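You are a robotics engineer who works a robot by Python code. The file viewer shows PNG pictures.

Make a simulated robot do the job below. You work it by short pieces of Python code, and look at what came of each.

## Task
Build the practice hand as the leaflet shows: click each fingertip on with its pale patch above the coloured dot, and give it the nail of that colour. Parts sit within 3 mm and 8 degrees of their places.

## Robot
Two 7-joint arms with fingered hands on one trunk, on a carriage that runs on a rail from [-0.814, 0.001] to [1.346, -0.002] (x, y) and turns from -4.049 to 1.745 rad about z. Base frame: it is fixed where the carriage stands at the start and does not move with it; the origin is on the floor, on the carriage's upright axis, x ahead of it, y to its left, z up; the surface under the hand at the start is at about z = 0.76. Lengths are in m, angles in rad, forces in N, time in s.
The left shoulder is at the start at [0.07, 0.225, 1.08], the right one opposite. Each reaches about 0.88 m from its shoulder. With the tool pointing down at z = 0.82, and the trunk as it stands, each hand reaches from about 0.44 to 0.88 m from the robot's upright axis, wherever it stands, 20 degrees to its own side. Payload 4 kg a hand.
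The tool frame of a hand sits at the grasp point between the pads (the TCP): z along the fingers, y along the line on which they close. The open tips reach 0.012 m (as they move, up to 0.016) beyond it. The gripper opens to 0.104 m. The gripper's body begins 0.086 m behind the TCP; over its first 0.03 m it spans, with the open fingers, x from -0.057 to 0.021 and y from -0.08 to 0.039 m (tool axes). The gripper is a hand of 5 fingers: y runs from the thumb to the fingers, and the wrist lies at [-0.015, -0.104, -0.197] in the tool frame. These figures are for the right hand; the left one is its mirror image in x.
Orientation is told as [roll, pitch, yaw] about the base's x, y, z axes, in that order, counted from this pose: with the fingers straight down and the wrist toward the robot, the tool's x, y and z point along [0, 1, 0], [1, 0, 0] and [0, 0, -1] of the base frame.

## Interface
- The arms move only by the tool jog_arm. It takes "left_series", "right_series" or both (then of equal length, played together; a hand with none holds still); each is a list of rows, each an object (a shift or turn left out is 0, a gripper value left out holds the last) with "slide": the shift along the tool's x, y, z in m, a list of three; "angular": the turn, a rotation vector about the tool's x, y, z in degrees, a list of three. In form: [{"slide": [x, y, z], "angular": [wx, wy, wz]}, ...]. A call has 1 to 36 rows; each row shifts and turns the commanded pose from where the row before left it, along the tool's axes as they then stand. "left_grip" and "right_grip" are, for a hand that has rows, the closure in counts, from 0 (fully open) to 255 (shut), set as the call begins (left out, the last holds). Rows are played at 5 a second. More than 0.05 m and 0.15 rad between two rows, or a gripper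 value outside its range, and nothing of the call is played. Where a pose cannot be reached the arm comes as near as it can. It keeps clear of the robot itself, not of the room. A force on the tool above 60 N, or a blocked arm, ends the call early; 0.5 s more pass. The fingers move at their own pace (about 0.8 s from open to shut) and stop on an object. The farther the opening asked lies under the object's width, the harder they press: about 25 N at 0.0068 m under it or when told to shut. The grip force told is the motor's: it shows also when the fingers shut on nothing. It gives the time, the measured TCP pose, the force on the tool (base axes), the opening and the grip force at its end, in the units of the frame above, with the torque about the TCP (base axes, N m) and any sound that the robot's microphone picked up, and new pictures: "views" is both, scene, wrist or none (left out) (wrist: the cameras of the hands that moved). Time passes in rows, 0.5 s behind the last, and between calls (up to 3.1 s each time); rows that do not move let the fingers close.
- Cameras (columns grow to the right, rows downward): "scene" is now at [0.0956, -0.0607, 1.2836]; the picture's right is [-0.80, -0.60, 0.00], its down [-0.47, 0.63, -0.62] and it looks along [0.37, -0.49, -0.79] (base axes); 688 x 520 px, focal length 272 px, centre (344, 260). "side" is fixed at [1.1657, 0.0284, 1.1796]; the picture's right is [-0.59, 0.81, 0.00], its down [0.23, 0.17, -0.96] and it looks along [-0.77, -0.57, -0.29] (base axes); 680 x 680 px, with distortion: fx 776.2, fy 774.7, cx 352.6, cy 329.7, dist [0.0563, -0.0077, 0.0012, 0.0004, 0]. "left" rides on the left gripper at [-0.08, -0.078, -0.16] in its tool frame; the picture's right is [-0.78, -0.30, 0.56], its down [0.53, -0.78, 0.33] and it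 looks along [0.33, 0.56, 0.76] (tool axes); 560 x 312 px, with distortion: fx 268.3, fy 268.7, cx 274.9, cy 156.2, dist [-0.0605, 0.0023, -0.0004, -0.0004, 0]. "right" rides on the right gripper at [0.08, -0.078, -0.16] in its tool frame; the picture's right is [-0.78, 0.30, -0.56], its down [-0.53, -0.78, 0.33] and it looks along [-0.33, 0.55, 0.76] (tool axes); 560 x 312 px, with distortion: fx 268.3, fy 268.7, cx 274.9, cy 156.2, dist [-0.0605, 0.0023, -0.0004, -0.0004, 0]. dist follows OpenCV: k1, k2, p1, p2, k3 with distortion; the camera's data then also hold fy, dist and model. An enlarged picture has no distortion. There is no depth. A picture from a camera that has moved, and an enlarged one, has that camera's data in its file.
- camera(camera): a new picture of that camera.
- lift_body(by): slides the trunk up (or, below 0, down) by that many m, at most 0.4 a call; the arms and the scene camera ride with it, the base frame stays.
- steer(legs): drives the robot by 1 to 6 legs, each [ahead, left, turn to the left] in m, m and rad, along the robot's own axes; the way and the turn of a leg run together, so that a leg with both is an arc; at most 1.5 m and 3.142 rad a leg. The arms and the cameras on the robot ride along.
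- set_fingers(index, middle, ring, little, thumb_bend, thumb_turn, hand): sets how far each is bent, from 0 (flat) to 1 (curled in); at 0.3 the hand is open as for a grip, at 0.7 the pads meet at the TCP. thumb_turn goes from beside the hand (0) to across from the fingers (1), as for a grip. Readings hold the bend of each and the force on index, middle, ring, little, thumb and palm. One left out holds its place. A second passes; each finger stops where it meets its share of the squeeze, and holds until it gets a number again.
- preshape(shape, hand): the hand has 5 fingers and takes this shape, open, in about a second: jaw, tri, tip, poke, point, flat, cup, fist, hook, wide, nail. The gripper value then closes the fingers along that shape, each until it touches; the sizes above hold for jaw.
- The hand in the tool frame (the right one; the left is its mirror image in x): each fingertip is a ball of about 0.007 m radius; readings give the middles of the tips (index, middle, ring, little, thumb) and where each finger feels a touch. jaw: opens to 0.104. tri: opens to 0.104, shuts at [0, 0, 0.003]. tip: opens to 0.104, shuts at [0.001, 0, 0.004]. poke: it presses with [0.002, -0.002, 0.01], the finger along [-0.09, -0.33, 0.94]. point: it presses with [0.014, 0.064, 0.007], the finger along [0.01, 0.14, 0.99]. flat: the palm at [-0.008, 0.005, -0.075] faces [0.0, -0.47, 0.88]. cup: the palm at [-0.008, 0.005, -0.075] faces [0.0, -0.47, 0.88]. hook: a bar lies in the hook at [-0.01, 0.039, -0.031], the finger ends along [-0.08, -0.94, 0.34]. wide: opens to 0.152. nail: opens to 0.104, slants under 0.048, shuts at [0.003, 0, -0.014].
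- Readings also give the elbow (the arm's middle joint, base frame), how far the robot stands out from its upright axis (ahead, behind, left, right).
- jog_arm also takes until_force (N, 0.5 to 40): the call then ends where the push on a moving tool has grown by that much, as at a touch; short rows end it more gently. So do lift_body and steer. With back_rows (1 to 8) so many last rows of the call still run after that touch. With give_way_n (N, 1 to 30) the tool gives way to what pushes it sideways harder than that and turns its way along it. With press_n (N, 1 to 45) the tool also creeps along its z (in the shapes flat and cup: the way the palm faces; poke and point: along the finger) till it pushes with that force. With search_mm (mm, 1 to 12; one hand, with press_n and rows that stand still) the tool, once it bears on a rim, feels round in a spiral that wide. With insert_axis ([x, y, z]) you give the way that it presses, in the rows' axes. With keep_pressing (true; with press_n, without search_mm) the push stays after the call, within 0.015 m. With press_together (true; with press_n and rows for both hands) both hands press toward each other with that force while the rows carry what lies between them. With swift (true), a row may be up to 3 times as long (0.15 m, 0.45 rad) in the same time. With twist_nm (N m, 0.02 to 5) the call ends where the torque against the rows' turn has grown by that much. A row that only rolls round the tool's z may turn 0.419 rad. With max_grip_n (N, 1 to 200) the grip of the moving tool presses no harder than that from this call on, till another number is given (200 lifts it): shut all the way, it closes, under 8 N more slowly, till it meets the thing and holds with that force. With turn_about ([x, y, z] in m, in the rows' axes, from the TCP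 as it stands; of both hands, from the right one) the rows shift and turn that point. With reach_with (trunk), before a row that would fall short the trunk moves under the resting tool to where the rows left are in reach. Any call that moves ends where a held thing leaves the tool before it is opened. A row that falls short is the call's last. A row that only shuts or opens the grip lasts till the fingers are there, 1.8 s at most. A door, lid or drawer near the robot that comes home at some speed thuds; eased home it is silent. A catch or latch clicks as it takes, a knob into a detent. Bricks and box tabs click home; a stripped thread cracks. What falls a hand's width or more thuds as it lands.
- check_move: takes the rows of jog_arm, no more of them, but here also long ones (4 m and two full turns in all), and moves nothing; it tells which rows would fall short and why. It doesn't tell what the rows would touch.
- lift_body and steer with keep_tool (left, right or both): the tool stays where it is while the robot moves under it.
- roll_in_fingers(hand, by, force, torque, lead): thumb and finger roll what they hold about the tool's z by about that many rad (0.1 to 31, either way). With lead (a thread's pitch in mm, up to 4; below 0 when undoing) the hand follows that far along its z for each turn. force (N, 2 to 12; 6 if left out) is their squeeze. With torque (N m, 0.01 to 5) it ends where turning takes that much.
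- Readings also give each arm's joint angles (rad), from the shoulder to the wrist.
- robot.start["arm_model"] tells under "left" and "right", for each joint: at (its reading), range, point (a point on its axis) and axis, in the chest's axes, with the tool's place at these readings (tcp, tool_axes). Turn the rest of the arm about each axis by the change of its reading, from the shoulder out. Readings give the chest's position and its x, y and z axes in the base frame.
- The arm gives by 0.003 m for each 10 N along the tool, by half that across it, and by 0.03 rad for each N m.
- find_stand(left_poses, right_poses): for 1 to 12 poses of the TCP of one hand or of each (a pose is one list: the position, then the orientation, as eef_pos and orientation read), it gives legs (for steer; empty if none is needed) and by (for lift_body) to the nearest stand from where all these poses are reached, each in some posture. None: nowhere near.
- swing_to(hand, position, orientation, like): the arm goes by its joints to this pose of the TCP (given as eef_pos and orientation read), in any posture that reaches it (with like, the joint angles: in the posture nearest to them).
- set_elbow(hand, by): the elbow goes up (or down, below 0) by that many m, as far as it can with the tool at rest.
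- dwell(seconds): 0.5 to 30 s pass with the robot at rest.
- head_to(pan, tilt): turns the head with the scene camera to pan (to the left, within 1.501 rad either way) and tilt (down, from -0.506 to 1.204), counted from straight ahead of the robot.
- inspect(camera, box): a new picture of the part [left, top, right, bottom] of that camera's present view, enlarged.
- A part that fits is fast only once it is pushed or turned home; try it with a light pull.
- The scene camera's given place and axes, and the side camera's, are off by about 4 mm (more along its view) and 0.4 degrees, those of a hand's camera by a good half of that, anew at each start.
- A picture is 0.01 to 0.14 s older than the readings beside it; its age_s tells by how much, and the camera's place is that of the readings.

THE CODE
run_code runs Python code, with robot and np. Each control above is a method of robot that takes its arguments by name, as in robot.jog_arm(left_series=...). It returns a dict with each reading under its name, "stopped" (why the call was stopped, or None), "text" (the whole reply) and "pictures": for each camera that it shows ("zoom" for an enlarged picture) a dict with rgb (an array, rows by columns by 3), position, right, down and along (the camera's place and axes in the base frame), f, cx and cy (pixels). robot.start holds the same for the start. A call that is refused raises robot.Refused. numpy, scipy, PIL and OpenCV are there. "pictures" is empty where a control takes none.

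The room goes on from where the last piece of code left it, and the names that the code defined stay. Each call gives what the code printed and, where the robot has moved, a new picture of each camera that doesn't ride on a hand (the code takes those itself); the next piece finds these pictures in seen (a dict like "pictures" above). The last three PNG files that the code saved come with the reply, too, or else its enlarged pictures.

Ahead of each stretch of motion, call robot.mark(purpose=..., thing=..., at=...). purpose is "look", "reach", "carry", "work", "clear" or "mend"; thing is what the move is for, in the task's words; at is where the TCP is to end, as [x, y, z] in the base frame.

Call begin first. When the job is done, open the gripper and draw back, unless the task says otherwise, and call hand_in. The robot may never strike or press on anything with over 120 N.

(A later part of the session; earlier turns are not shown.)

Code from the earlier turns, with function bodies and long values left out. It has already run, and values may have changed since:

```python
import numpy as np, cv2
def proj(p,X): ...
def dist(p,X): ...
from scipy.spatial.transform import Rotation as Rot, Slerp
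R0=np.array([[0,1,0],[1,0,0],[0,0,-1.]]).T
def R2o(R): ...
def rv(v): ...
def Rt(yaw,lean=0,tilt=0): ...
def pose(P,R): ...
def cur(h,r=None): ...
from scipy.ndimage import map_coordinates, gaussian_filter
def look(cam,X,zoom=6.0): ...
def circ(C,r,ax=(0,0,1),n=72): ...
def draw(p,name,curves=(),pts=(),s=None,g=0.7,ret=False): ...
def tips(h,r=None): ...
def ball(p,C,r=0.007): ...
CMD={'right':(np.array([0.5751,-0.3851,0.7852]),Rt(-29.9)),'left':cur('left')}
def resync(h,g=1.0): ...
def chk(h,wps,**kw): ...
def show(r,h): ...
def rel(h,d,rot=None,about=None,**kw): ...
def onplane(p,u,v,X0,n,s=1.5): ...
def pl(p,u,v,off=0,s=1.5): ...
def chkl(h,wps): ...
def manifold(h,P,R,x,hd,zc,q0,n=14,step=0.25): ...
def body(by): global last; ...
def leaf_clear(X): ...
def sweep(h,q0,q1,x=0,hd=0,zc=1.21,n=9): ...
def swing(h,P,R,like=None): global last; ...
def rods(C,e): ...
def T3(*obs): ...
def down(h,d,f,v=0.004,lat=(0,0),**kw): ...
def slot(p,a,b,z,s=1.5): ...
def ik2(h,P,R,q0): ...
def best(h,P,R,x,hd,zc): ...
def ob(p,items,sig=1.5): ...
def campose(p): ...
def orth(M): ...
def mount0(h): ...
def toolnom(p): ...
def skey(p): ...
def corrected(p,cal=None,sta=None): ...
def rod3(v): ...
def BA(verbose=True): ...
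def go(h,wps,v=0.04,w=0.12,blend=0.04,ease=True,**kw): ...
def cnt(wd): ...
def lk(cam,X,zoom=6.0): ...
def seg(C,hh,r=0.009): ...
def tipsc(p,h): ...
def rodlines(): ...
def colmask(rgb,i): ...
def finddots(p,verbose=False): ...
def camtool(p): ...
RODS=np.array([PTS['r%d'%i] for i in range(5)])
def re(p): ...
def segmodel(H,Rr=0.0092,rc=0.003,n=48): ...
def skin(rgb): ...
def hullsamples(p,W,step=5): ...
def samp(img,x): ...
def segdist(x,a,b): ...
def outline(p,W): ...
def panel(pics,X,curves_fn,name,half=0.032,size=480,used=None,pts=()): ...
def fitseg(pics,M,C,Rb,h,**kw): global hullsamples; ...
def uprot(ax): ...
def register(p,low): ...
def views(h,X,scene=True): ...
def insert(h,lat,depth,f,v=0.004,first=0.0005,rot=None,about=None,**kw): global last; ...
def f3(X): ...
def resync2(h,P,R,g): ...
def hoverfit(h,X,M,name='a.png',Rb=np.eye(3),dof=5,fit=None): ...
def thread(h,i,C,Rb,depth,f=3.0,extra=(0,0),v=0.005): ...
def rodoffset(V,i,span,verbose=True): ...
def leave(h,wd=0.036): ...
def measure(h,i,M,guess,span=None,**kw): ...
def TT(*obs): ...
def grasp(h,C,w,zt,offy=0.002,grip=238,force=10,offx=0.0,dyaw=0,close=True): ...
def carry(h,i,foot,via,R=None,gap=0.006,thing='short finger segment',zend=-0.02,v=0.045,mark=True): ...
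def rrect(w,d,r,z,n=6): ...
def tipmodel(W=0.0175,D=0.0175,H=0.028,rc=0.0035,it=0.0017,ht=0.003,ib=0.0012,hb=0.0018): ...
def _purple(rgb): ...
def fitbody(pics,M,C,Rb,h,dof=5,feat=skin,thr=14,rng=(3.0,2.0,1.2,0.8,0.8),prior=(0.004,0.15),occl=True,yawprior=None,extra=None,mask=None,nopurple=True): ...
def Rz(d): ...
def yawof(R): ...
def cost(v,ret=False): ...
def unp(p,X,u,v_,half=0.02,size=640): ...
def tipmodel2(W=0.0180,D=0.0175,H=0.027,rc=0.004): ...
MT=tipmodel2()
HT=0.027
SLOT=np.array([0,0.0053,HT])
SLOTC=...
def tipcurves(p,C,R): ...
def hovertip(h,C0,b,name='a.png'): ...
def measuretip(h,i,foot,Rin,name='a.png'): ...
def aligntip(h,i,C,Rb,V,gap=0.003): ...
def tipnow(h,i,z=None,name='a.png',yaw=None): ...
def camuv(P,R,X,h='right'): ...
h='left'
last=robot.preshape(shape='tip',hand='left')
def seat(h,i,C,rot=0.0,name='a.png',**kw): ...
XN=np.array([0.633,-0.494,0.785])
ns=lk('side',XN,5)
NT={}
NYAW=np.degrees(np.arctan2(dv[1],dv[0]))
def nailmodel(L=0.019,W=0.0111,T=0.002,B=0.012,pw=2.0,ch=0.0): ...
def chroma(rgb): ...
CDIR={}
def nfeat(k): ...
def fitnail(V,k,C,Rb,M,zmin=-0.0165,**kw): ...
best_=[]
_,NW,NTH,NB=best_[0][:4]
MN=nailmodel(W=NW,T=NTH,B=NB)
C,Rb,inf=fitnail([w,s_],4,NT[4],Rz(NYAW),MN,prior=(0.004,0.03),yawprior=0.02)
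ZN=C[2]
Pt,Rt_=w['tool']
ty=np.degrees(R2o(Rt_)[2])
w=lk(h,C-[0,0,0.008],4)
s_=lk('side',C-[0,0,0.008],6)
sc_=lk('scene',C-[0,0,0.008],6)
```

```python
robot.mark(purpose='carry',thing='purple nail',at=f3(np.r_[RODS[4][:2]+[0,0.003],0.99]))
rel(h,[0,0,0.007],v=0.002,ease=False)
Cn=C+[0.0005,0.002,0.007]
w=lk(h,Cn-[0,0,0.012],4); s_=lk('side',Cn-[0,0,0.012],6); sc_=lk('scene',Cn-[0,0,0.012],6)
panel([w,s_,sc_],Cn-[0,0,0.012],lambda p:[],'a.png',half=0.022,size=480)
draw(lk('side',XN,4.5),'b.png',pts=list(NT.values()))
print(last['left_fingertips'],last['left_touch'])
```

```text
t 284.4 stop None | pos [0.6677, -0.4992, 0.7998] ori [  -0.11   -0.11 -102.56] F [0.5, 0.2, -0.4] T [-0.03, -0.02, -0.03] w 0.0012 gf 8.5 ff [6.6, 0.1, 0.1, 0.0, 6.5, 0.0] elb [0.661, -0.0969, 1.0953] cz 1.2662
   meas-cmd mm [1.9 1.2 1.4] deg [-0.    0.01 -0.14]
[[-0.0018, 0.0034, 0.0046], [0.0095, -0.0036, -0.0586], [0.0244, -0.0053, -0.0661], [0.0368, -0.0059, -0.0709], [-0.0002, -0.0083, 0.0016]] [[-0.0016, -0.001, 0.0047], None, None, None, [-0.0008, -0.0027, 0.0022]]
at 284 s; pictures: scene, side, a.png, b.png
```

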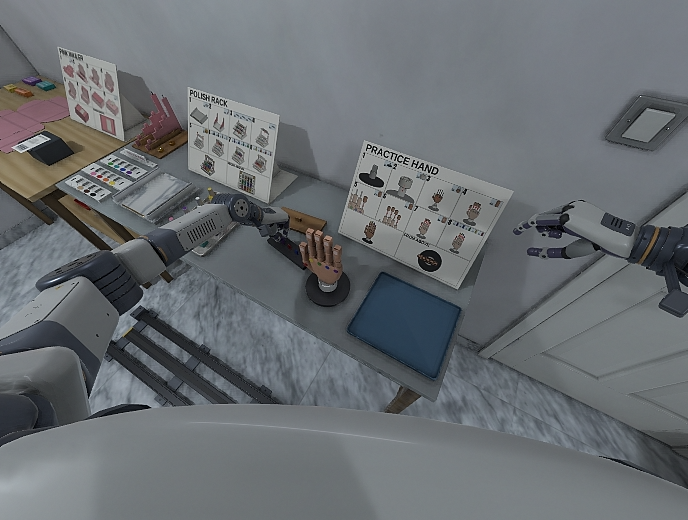

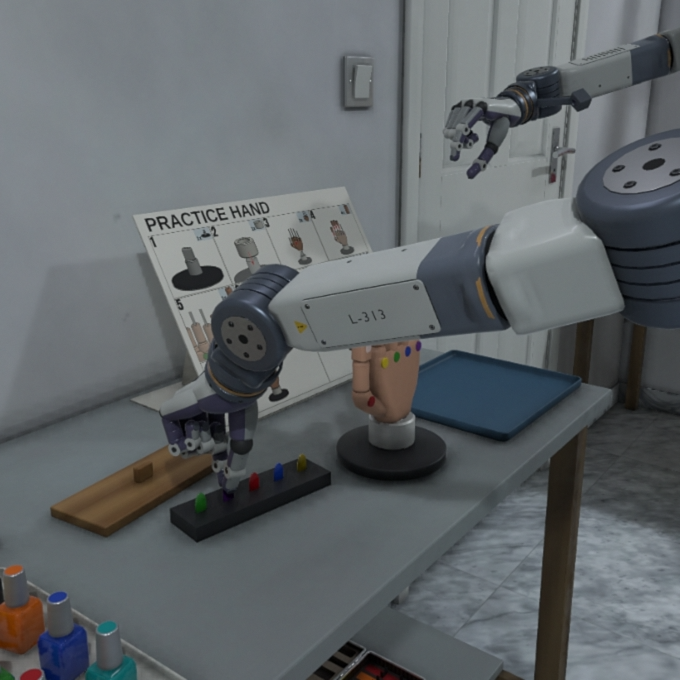

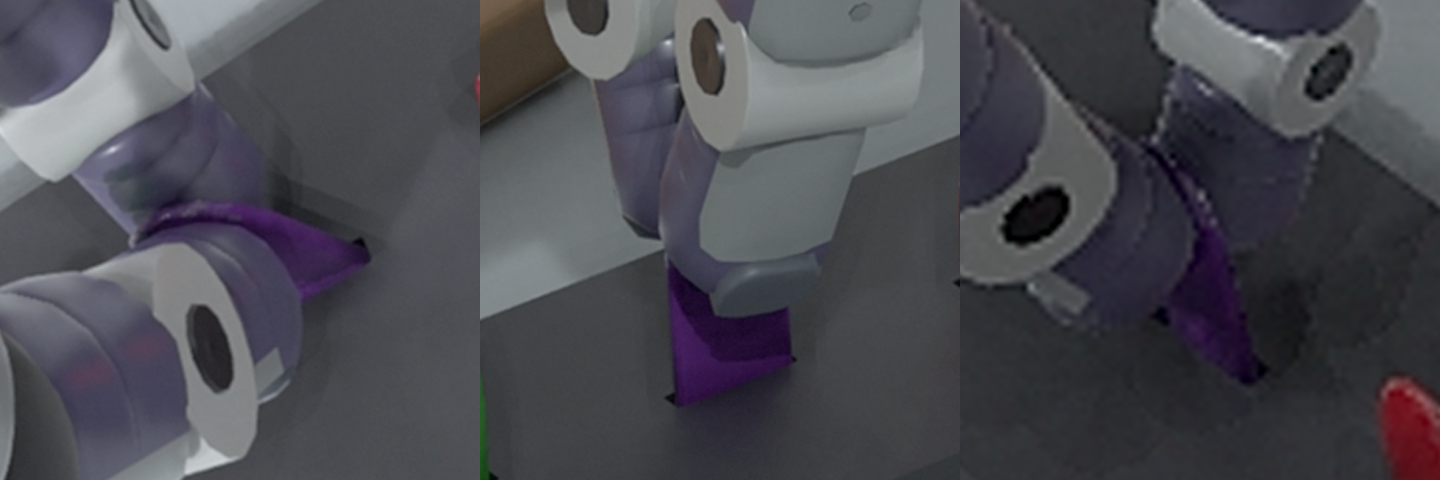

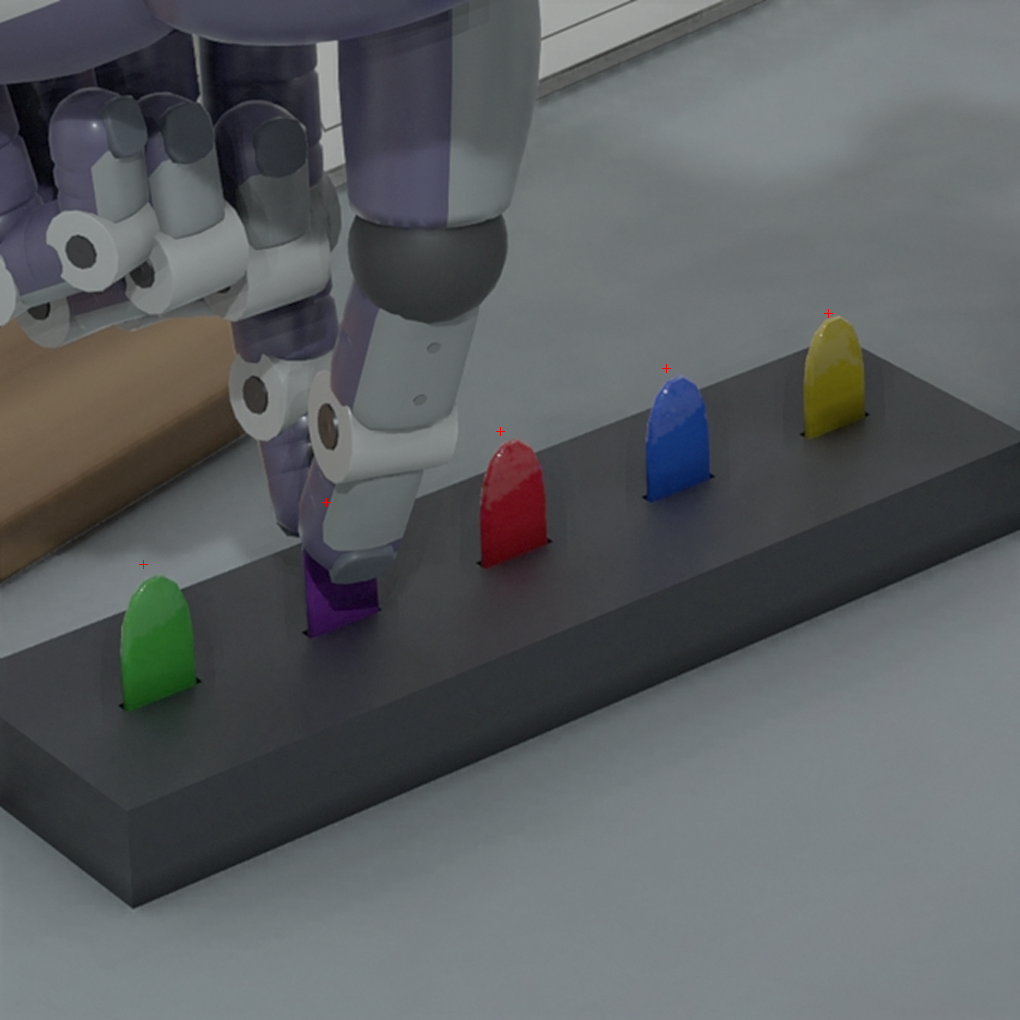

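```python
P,R=CMD[h]
go(h,[(P+[0,0,0.03],R)],v=0.005,gain=0,still=1)
Cn=C+[0.0005,0.002,0.038]
w=lk(h,Cn-[0,0,0.015],4); s_=lk('side',Cn-[0,0,0.015],6); sc_=lk('scene',Cn-[0,0,0.015],6)
panel([w,s_,sc_],Cn-[0,0,0.015],lambda p:[],'a.png',half=0.022,size=560)
print(last['left_fingertips'],last['left_touch'])
```

```text
t 286.5 stop None | pos [0.6669, -0.4981, 0.8298] ori [  -0.11   -0.11 -102.56] F [-0.7, -0.8, 0.2] T [0.01, 0.01, -0.01] w 0.0014 gf 8.3 ff [6.4, 0.1, 0.0, 0.0, 6.5, 0.0] elb [0.6723, -0.0915, 1.1073] cz 1.2662
   meas-cmd mm [1.1 2.3 1.4] deg [-0.    0.01 -0.14]
[[-0.0018, 0.0034, 0.0046], [0.0095, -0.0036, -0.0586], [0.0244, -0.0053, -0.0661], [0.0368, -0.0059, -0.0709], [-0.0002, -0.0083, 0.0016]] [[-0.0016, -0.0006, 0.003], None, None, None, [-0.0011, -0.0028, 0.0031]]
at 287 s; pictures: scene, side, a.png
```

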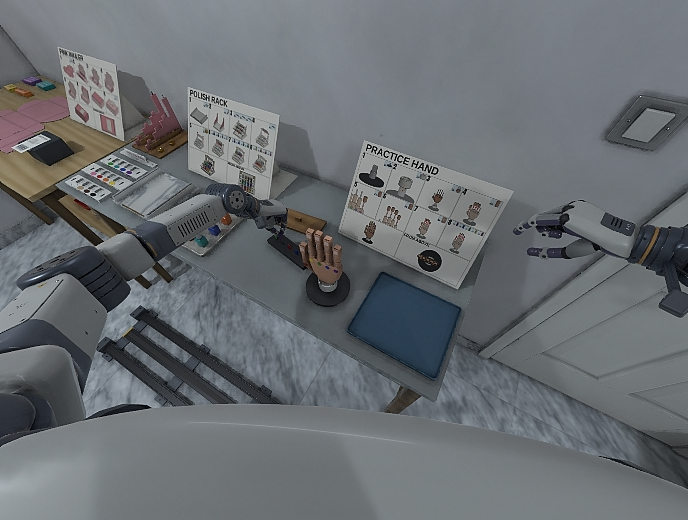

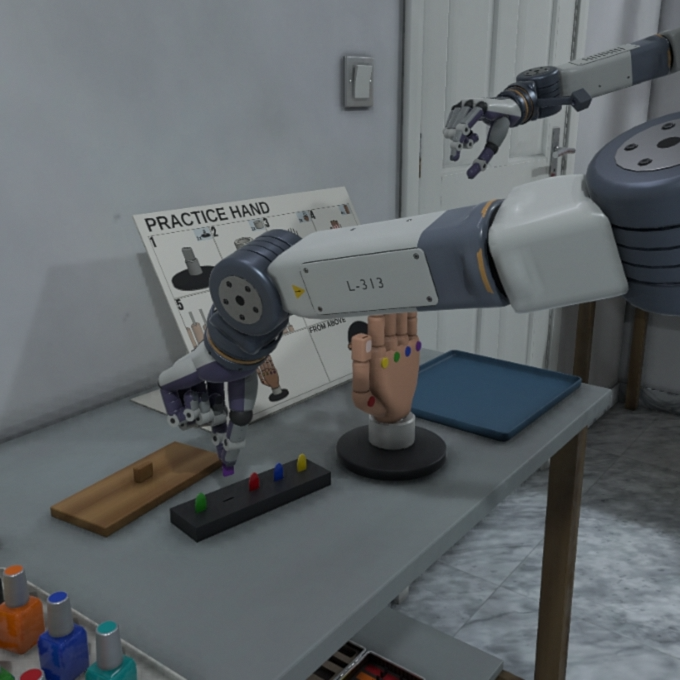

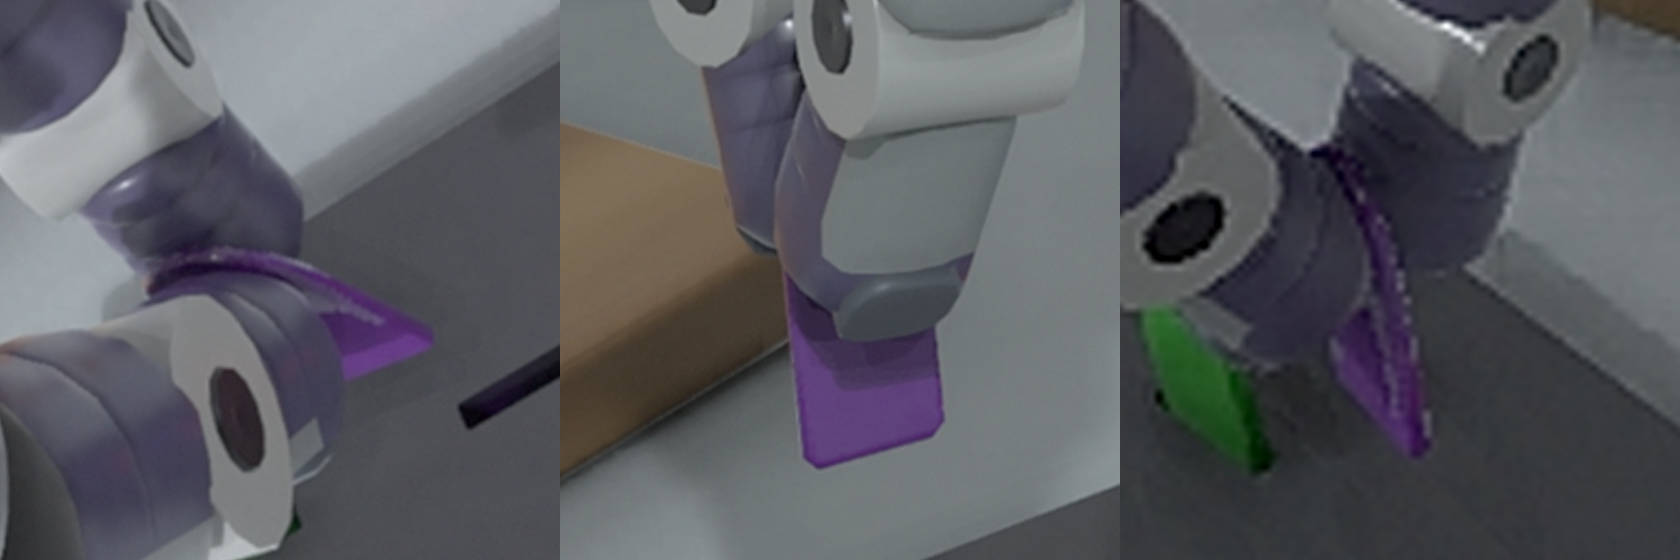

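```python
def nailM(L,W=0.0113,T=0.0021,B=0.011,cx=0.0009,cz=0.0011,cy=0.0004):
    "origin at the middle of the lower end, z up"
    pts=[]
    for d in list(np.array([0,0.02,0.06,0.13,0.25,0.4,0.6,0.8,1.0])*B)+[L-cz,L]:
        x=W/2*(1-(1-min(d/B,1))**2)**0.5 if d>0 else 0.0004; tt=T/2
        if d==L: x-=cx; tt-=cy
        for sx in(-1,1):
            for sy in(-1,1):
                pts.append([sx*x,sy*max(tt-0.0004,0.0002),L-d]); pts.append([sx*max(x-0.0004,0.0002),sy*tt,L-max(d,0.0004)])
    return np.array(pts)
def shifted(p,du):
    q=dict(p); q['cx']=p['cx']+du[0]; q['cy']=p['cy']+du[1]; return q
def fitheld(V,k,C,Rb,M,**kw):
    kw.setdefault('rng',(3,2,1.2,0.8,0.6)); kw.setdefault('thr',9); kw.setdefault('prior',(0.004,0.3))
    th=[tipsc(V[0],'left')[j] for j in (0,2)]
    def mask(p,Xb,xe):
        sc=p['f']/dist(p,th[1]); Pt,Rt_=V[0]['tool']
        return segdist(xe,proj(p,th[1]),proj(p,th[1]+Rt_@[0,-0.010,-0.024]))>0.0088*sc
    return fitbody(V,M,C,Rb,'left',dof=6,feat=nfeat(k),nopurple=False,occl=False,mask=mask,**kw)
Pt,Rt_=w['tool']
for L in (0.026,0.027,0.028,0.029,0.030,0.031):
    M_=nailM(L); Rb0=Rz(NYAW)@rv([np.radians(6),0,0]); top=Pt+Rt_@[-0.001,-0.0012,-0.003]
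    Cb,Rb,inf=fitheld([w,s_],4,top-Rb0[:,2]*L,Rb0,M_,rng=(4,3,2,1.2,0.8,0.6))
    print(L,round(inf['mean'],3),inf['n'],'foot in tool',np.round(Rt_.T@(Cb-Pt)*1000,1),'rot',np.round(np.degrees(Rot.from_matrix(Rz(NYAW).T@Rb).as_rotvec()),1),np.round(inf['sd']*1000,1))
```

```text
0.026 0.065 [28, 43] foot in tool [-1.5 -4.6 25.5] rot [ 6.1  0.8 -9.5] [ 0.2  0.1  0.2 17.3 15.4 37.5]
0.027 0.069 [28, 43] foot in tool [-1.5 -4.6 25.5] rot [ 5.8  1.1 -9.3] [ 0.2  0.2  0.2 17.8 15.2 38.5]
0.028 0.067 [27, 43] foot in tool [-1.5 -4.6 25.5] rot [ 5.9  0.9 -9.5] [ 0.2  0.2  0.2 19.3 15.9 40.3]
0.029 0.07 [28, 43] foot in tool [-1.5 -4.6 25.5] rot [ 5.7  0.8 -9.4] [ 0.2  0.2  0.2 19.1 15.5 38.9]
0.03 0.074 [28, 43] foot in tool [-1.5 -4.6 25.5] rot [ 5.8  0.7 -9.1] [ 0.2  0.2  0.2 18.6 15.5 38.9]
0.031 0.083 [29, 43] foot in tool [-1.5 -4.6 25.5] rot [ 5.9  0.9 -9.5] [ 0.2  0.2  0.2 19.1 15.6 40. ]
at 287 s; pictures: none, as the robot has not moved
```

```python
NL=0.028; MNL=nailM(NL); Rb0=Rz(NYAW-9)@rv([np.radians(6),0,0])
Cb,Rb,inf=fitheld([w,s_],4,Pt+Rt_@[-0.0015,-0.0046,0.0255],Rb0,MNL)
panel([w,s_,sc_],Cb+[0,0,0.012],lambda p:[outline(p,Cb+MNL@Rb.T)],'a.png',half=0.018,size=560,used=inf['used'])
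print(np.round(Rt_.T@(Cb-Pt)*1000,1),np.round(np.degrees(Rot.from_matrix(Rz(NYAW).T@Rb).as_rotvec()),1))
```

```text
[-1.5 -4.6 25.5] [ 5.8  0.8 -9.7]
at 287 s; pictures: a.png
```

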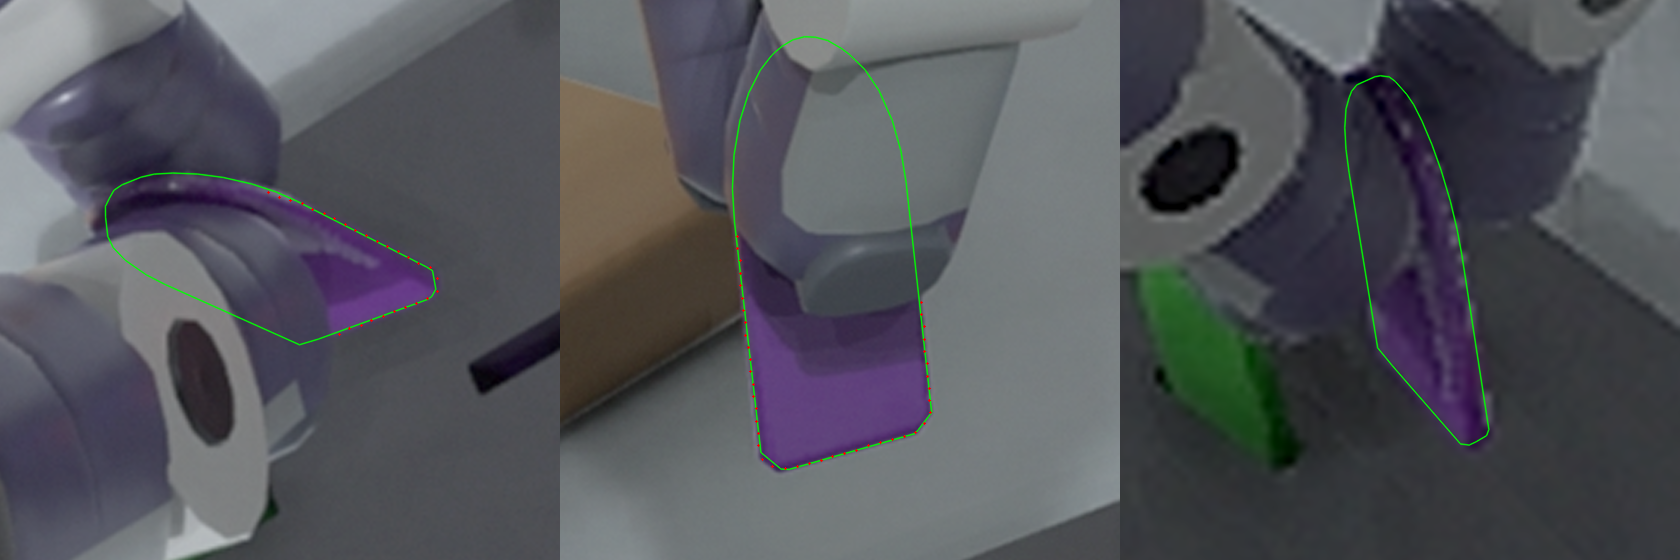

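```python
foot=Rt_.T@(Cb-Pt); Rin=Rt_.T@Rb
TP={4:(np.array([0.422,-0.4361,0.947]),-0.5),3:(np.array([0.4462,-0.4355,0.9663]),1.0),2:(np.array([0.4704,-0.4348,0.971]),2.5),1:(np.array([0.4938,-0.4345,0.965]),2.5),0:(np.array([0.5221,-0.4339,0.8995]),2.5)}
def slotof(i): return TP[i][0]+Rz(TP[i][1])@SLOT
def nailpose(i,foot,Rin,gap):
    R=Rz(TP[i][1])@Rin.T; return slotof(i)+[0,0,gap]-R@foot,R
i=4; T_,R_=nailpose(i,foot,Rin,0.005); P,R=CMD[h]; print(T_,np.degrees(R2o(R_)))
robot.mark(purpose='carry',thing='purple nail',at=f3(T_-[0,0,0.014]))
go(h,[(np.r_[P[0]-0.01,P[1]+0.005,0.93],R),((0.59,-0.46,1.05),Rt(-92)),(np.r_[T_[:2]+[0.004,0],1.05],R_),(T_+[0,0,0.015],R_),(T_,R_)],v=0.04,w=0.1,still=1)
def views4(X):
    V=views('left',X); return V+[lk('right',X,6)]
V=views4(slotof(i)+[0,0,0.004]); Pt,Rt_=V[0]['tool']
Cb=Pt+Rt_@foot; Rb=Rt_@Rin
panel(V,slotof(i)+[0,0,0.002],lambda p:[outline(p,Cb+MNL@Rb.T)]+tipcurves(p,TP[i][0],Rz(TP[i][1])),'a.png',half=0.02,size=480)
```

```text
[ 0.4237 -0.4324  1.0049] [  0.3216  -6.0222 -80.9266]
t 289.8 stop None | pos [0.422, -0.4304, 1.0056] ori [  0.4   -5.73 -81.02] F [0.3, 1.1, 0.6] T [-0.02, -0.05, -0.01] w 0.0003 gf 8.2 ff [6.1, 0.0, 0.0, 0.1, 6.0, 0.0] elb [0.6733, -0.1227, 1.1392] cz 1.2633
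   meas-cmd mm [-1.7  2.   0.7] deg [ 0.3  -0.03 -0.08]
  reg left [2, 4] [ 1.3 -0.7 -0.2 -0.3 -0.2 -0.7] res 0.24
  reg scene [1, 2, 3, 4] [ 0.1  0.2 -0.1  0.5 -0.9 -0.9] res 0.22
at 290 s; pictures: scene, side, a.png
```

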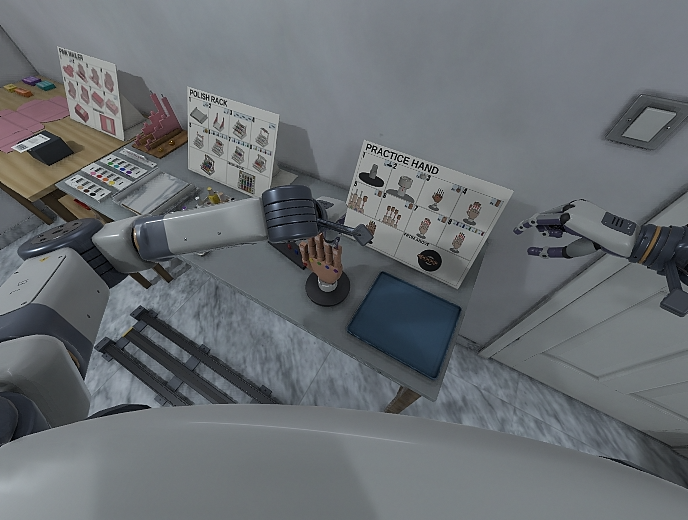

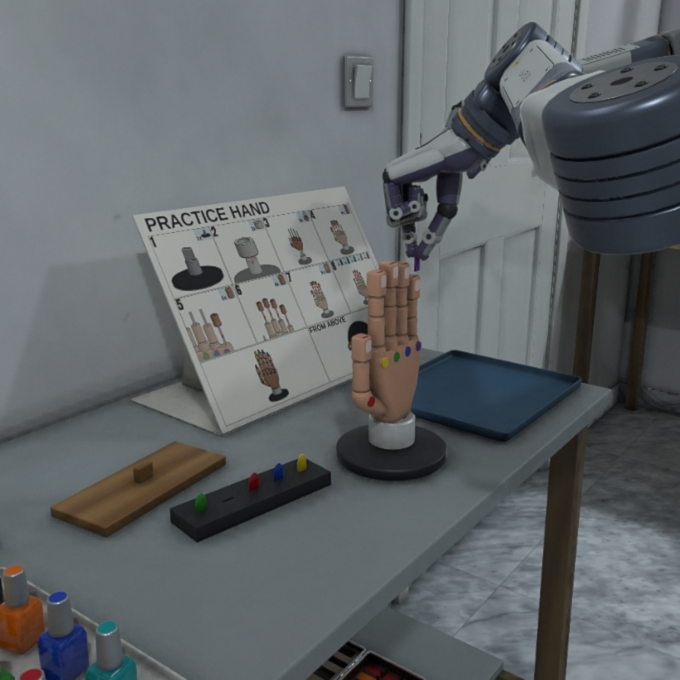

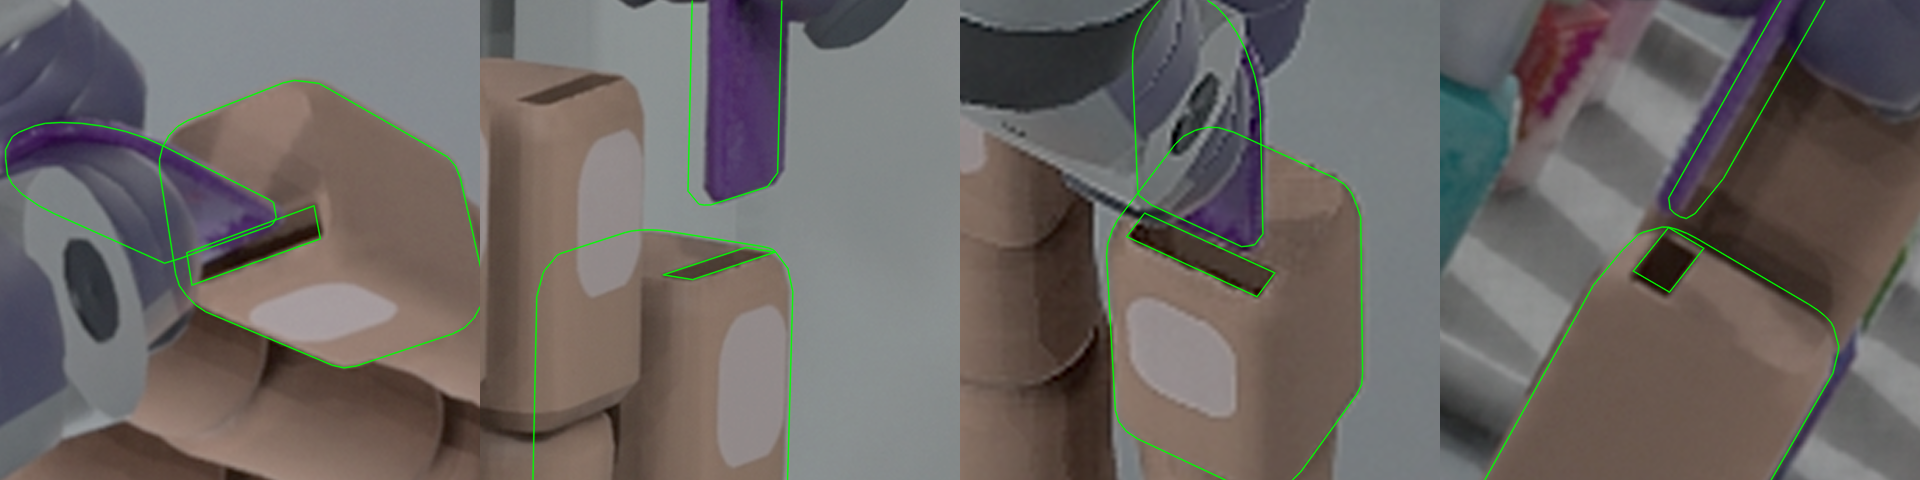

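```python
def polysamp(uv,step):
    uv=np.array(uv); c=uv[:-1].mean(0); xs=[];ns_=[]
    for a,b in zip(uv[:-1],uv[1:]):
        l=np.linalg.norm(b-a)
        if l<1e-6: continue
        n=np.array([b[1]-a[1],a[0]-b[0]])/l; n*=np.sign(n@((a+b)/2-c)); m=max(1,int(round(l/step)))
        for t in (np.arange(m)+0.5)/m: xs.append(a+(b-a)*t); ns_.append(n*min(1,l/step/m))
    return np.array(xs),np.array(ns_)
def slotshift(p,C,Rb,rng=0.0022):
    sc=p['f']/dist(p,C); Lm=np.log(gaussian_filter(p['rgb'].astype(float)[...,0],0.9)+10); Sk=gaussian_filter(skin(p['rgb']).astype(float),0.9)
    gl=np.gradient(Lm); gs=np.gradient(Sk)
    x1,n1=polysamp(proj(p,C+SLOTC@Rb.T),0.0004*sc); W=C+MT@Rb.T; x2,n2=polysamp(proj(p,outline(p,W)),0.0008*sc)
    top=proj(p,C+Rb@[0,0,HT]); kp=np.linalg.norm(x2-top,axis=1)<0.017*sc; x2,n2=x2[kp],n2[kp]
    def score(D):
        X=x1[None]+D[:,None]; a=samp(gl[1],X)*n1[:,0]+samp(gl[0],X)*n1[:,1]
        X=x2[None]+D[:,None]; b=-(samp(gs[1],X)*n2[:,0]+samp(gs[0],X)*n2[:,1])
        return np.tanh(np.clip(a,0,None)/0.15).sum(1)+np.tanh(np.clip(b,0,None)/8).sum(1)
    d0=np.zeros(2)
    for r,st in ((rng*sc,0.7),(1.0,0.125)):
        g=np.arange(-r,r+1e-6,st); D=d0+np.stack(np.meshgrid(g,g),-1).reshape(-1,2); s=score(D); d0=D[np.argmax(s)]
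    return d0,sc
def fittip(V,i,verbose=True):
    "pose of fingertip i, and the views shifted onto it"
    C,y=TP[i]; C=C.copy(); Rb=Rz(y)
    Vs=[shifted(p,slotshift(p,C,Rb)[0]) for p in V]
    C1,Rb,inf=fitbody(Vs,MT,C,Rb,'left',dof=6,rng=(1.2,0.8,0.6),prior=(0.002,0.02),yawprior=0.1)
    C=C+Rz(y)@SLOT-Rb@SLOT+(np.array([0,0,0]))
    out=[];sh=[]
    for p in V:
        d,sc=slotshift(p,C,Rb); out.append(shifted(p,d)); sh.append(np.round(d/sc*1000,1).tolist())
    if verbose: print('  tip rot',np.round(np.degrees(Rot.from_matrix(Rb).as_rotvec()),1),inf['n'],'shifts mm',sh)
    return C,Rb,out
def measurenail(i,k,foot,Rin,name='a.png',zmin=None,rng=(3,2,1.2,0.8,0.6),use=(0,1,2,3)):
    V=views4(slotof(i)+[0,0,0.004]); Pt,Rt_=V[0]['tool']; resync2('left',Pt,Rt_,0.6); V=[V[j] for j in use]
    Ct,Rtip,Vs=fittip(V,i); S_=Ct+Rtip@SLOT
    Cb=Pt+Rt_@foot; Rb=Rt_@Rin
    d0=(Vs[0]['cx']-V[0]['cx'])*V[0]['right']+(Vs[0]['cy']-V[0]['cy'])*V[0]['down']
    Cb=Cb+V[0]['position']-V[0]['tool'][0]-(corrected(V[0]['raw'],sta={})['position']-V[0]['tool'][0]) if False else Cb
    Cb,Rb,inf=fitheld(Vs,k,Cb,Rb,MNL,rng=rng)
    e=Rtip.T@(Cb-S_); a=np.degrees(Rot.from_matrix(Rtip.T@Rb).as_rotvec())
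    print('  nail foot - slot mm',np.round(e*1000,2),'rot',np.round(a,1),inf['n'],round(inf['mean'],2),'sd',np.round(inf['sd']*1000,1),'in tool',np.round(Rt_.T@(Cb-Pt)*1000,1),np.round(np.degrees(Rot.from_matrix((Rt_@R0.T@Rz(90).T).T@Rb).as_rotvec()),1))
    panel(Vs,S_+[0,0,0.003],lambda p:[outline(p,Cb+MNL@Rb.T)]+tipcurves(p,Ct,Rtip),name,half=0.018,size=480,used=inf['used'])
    return dict(C=Cb,R=Rb,S=S_,Rtip=Rtip,V=Vs,tool=(Pt,Rt_),foot=Rt_.T@(Cb-Pt),Rin=Rt_.T@Rb,e=e,a=a)
m=measurenail(i,4,foot,Rin)
```

```text
reg left [2, 4] [ 1.4 -0.7 -0.2 -0.3 -0.2 -0.7] res 0.22
  reg scene [1, 2, 3, 4] [ 0.1  0.2 -0.1  0.6 -0.9 -1. ] res 0.22
  tip rot [-0.4 -0.4 -0.9] [55, 50, 62, 59] shifts mm [[0.0, -0.2], [-0.2, 0.1], [0.1, 0.0], [-0.6, 0.5]]
  nail foot - slot mm [-0.99  1.77  6.46] rot [ 1.9 -0.2  3.5] [39, 48, 22, 44] 0.15 sd [ 0.2  0.1  0.1  7.1 18.5 11.8] in tool [-1.8 -5.7 24.8] [ -0.1  10.9 173.3]
at 290 s; pictures: a.png
```

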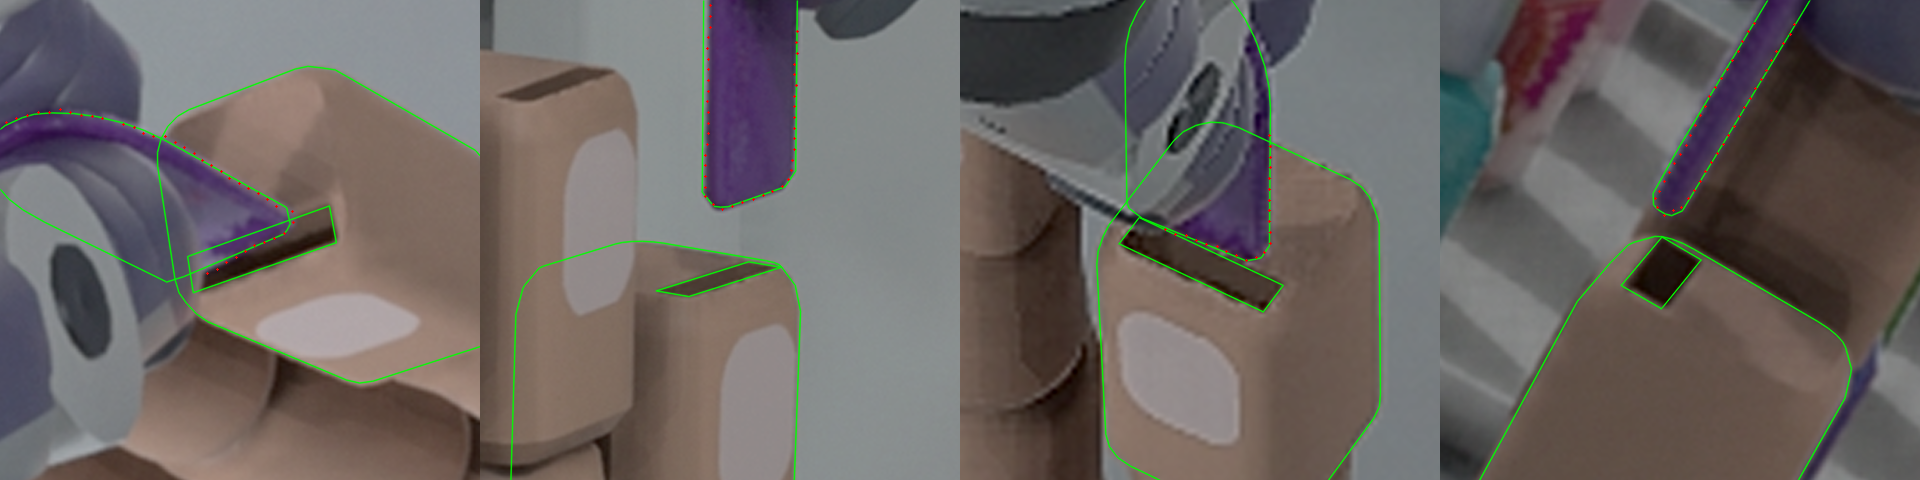

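```python
def alignnail(m,gap,g=1.0,**kw):
    Q=m['Rtip']@m['R'].T; d=m['S']+m['Rtip']@[0,0,gap]-m['C']
    return rel('left',d,rot=g*np.degrees(Rot.from_matrix(Q).as_rotvec()),about=m['C'],v=0.004,w=0.04,ease=False,still=1,**kw)
alignnail(m,0.002)
m=measurenail(i,4,m['foot'],m['Rin'])
```

```text
t 290.6 stop None | pos [0.4242, -0.4322, 1.0021] ori [ -0.11  -7.85 -84.51] F [0.7, 0.7, 0.2] T [0.0, -0.01, 0.03] w 0.0003 gf 7.9 ff [6.2, 0.1, 0.0, 0.0, 6.0, 0.1] elb [0.6791, -0.1067, 1.1376] cz 1.2633
   meas-cmd mm [0.1 0.8 1. ] deg [-0.19  0.06 -0.03]
  reg left [1, 2, 4] [ 0.9 -0.7 -1.  -0.3  0.1 -1.4] res 0.7
  reg scene [0, 2, 3, 4] [ 0.2  0.3 -0.3  0.3 -1.  -1.4] res 0.26
  tip rot [-0.3 -0.5 -0.9] [63, 43, 60, 57] shifts mm [[0.1, -0.2], [-0.2, 0.1], [0.0, 0.1], [-0.5, 0.5]]
  nail foot - slot mm [1.21 0.5  2.03] rot [ 0.  -1.6  3. ] [37, 43, 28, 42] 0.12 sd [ 0.2  0.1  0.2  7.7 17.3 11.1] in tool [-1.5 -6.1 23.9] [  2.9  11.4 176.2]
at 291 s; pictures: scene, side, a.png
```

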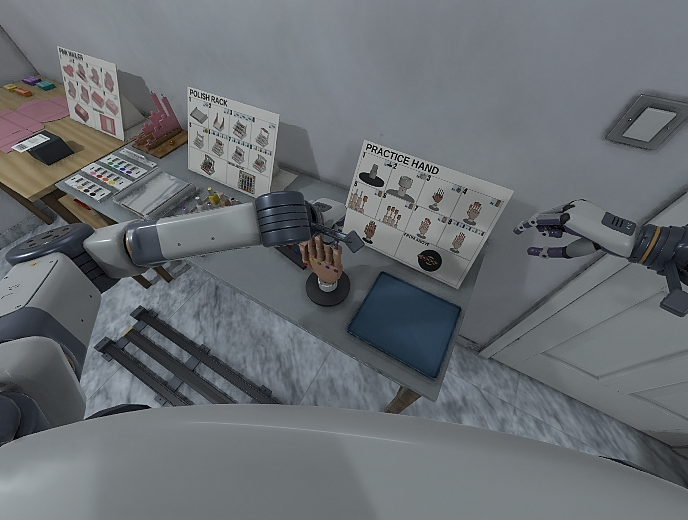

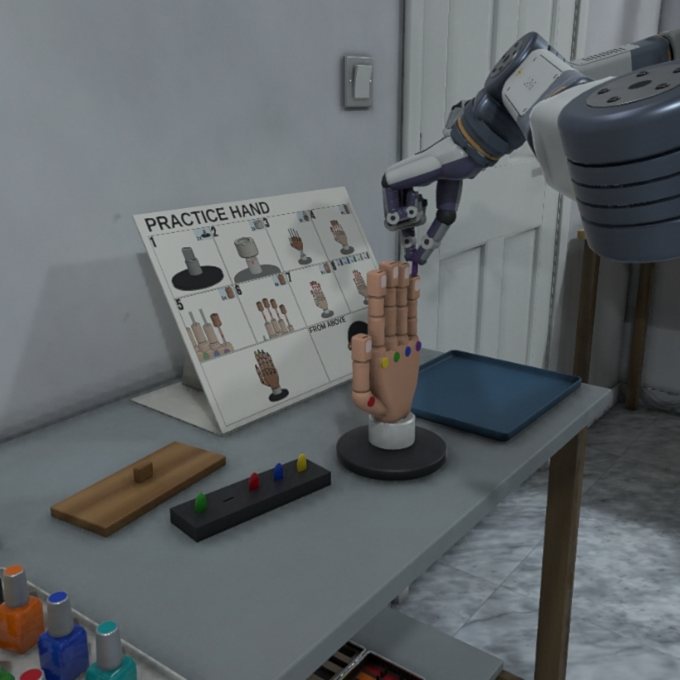

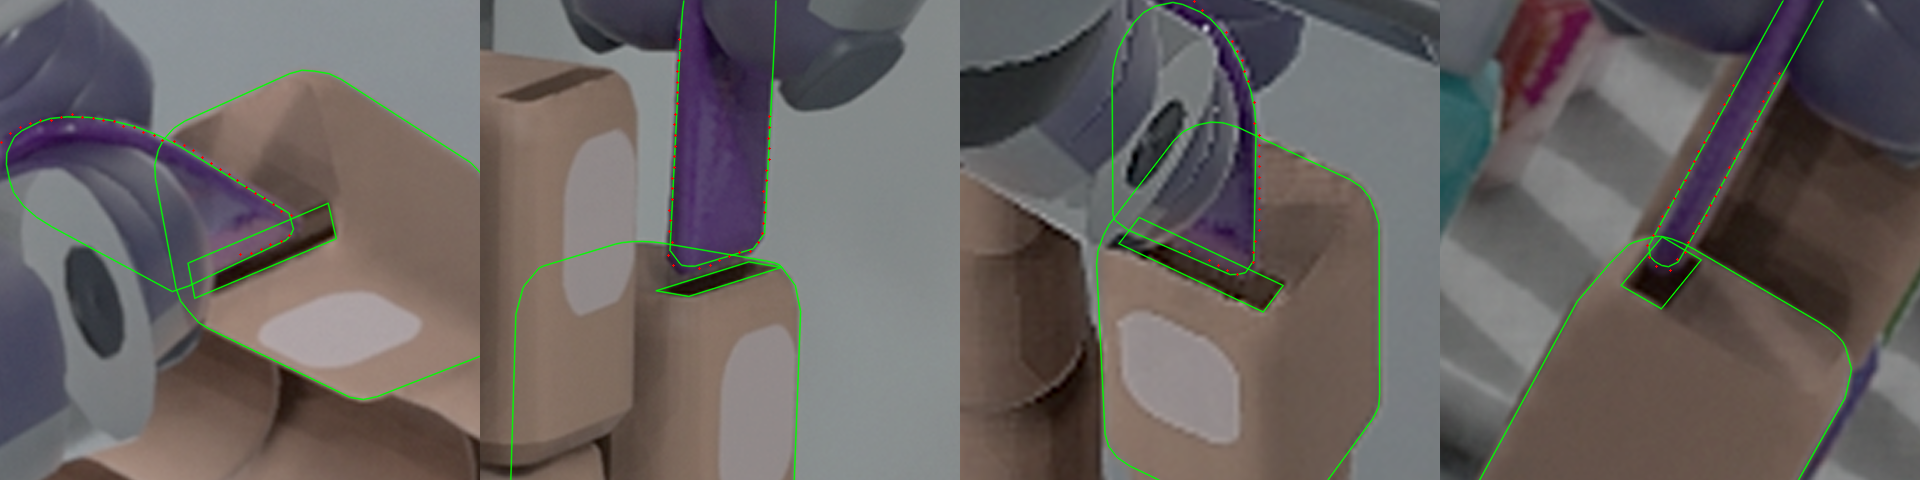

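```python
insert(h,[-0.001,-0.0004],0.0065,2.0,v=0.0015,first=0.0003,rot=[0,0.5,-1.5],about=m['C'])
def measurein(i,k,m,name='a.png'):
    V=views4(slotof(i)+[0,0,0.004]); Pt,Rt_=V[0]['tool']
    Ct,Rtip,Vs=fittip(V,i); S_=Ct+Rtip@SLOT
    panel(Vs,S_+[0,0,0.005],lambda p:[outline(p,Pt+Rt_@m['foot']+MNL@(Rt_@m['Rin']).T),Ct+SLOTC@Rtip.T],name,half=0.02,size=480)
    print('  foot by arm - slot mm',np.round((Pt+Rt_@m['foot']-S_)*1000,1))
measurein(i,4,m)
```

```text
t 292.5 stop None | pos [0.4242, -0.4324, 0.9952] ori [ -0.63  -7.51 -85.6 ] F [-0.1, 0.3, -0.1] T [-0.01, -0.04, 0.0] w 0.0003 gf 7.8 ff [6.0, 0.0, 0.0, 0.0, 6.1, 0.0] elb [0.6758, -0.1068, 1.135] cz 1.2633
   went down 6.9 mm of 6.5
  reg left [1, 2, 4] [ 0.6 -0.9 -0.7 -0.3  0.  -1.6] res 0.54
  reg scene [0, 1, 2, 3, 4] [ 0.1  0.4 -0.2  0.4 -1.3 -1.8] res 0.26
  tip rot [-0.3 -0.3 -1.1] [53, 40, 57, 58] shifts mm [[0.2, -0.0], [-0.2, 0.1], [0.2, 0.0], [-0.4, 0.4]]
  foot by arm - slot mm [ 1.  -0.8 -4.7]
at 293 s; pictures: scene, side, a.png
```

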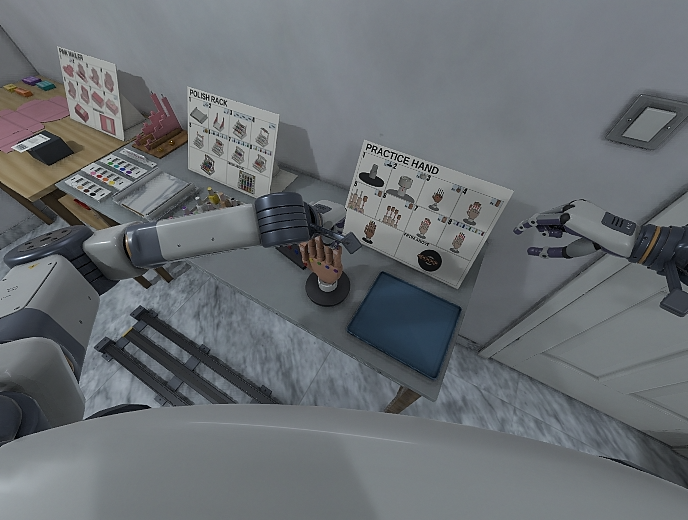

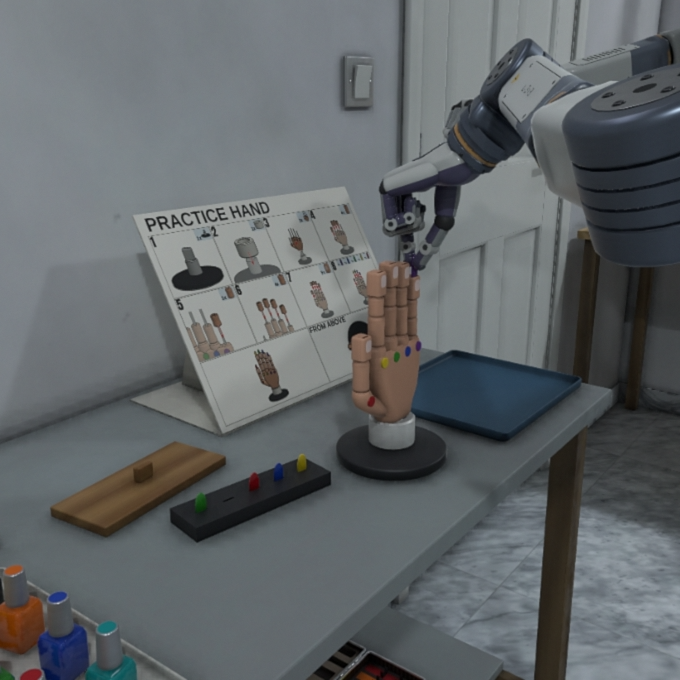

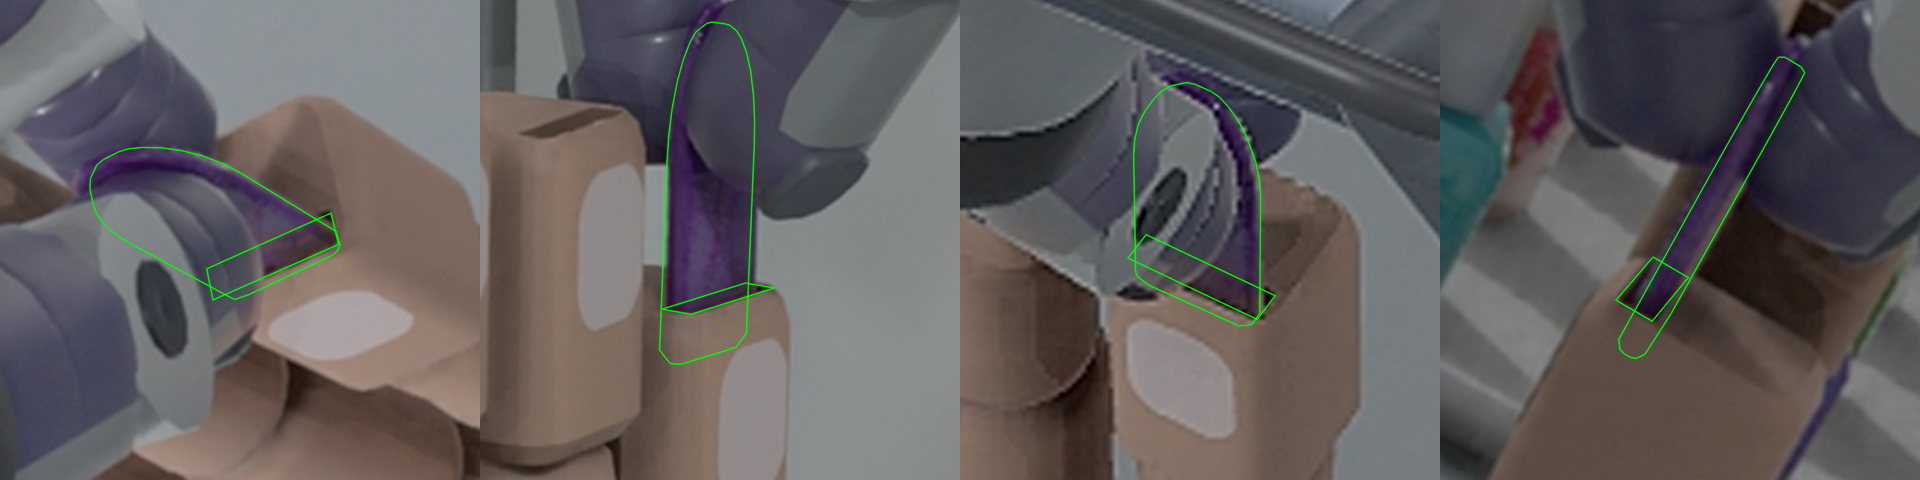

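```python
robot.mark(purpose='work',thing='purple nail',at=f3(cur(h)[0]-[0,0,0.006]))
r=down(h,0.009,6,v=0.0012,lat=(-0.0004,0)); print(CMD[h][0])
measurein(i,4,m)
```

```text
t 294.6 stop None | pos [0.4229, -0.4334, 0.9884] ori [ -0.57  -7.68 -85.71] F [-0.4, -0.3, 5.7] T [0.0, 0.02, 0.03] w 0.0004 gf 8.3 ff [7.3, 0.0, 0.0, 0.0, 7.3, 0.0] elb [0.681, -0.1035, 1.1316] cz 1.2649
   meas-cmd mm [-0.5 -0.   3.1] deg [0.07 0.04 0.27]
[ 0.4234 -0.4334  0.9853]
  reg left [1, 2, 4] [ 1.4 -0.2 -1.2 -0.1  0.1 -1.1] res 0.62
  reg scene [0, 1, 2, 3, 4] [ 0.6  0.2 -0.4  0.3 -0.8 -0.7] res 0.29
  tip rot [-1.  -0.3 -1.8] [46, 34, 41, 53] shifts mm [[1.1, 0.3], [0.4, 0.3], [0.5, 1.5], [-1.4, 0.5]]
  foot by arm - slot mm [  0.7  -0.6 -11.1]
at 295 s; pictures: scene, side, a.png
```

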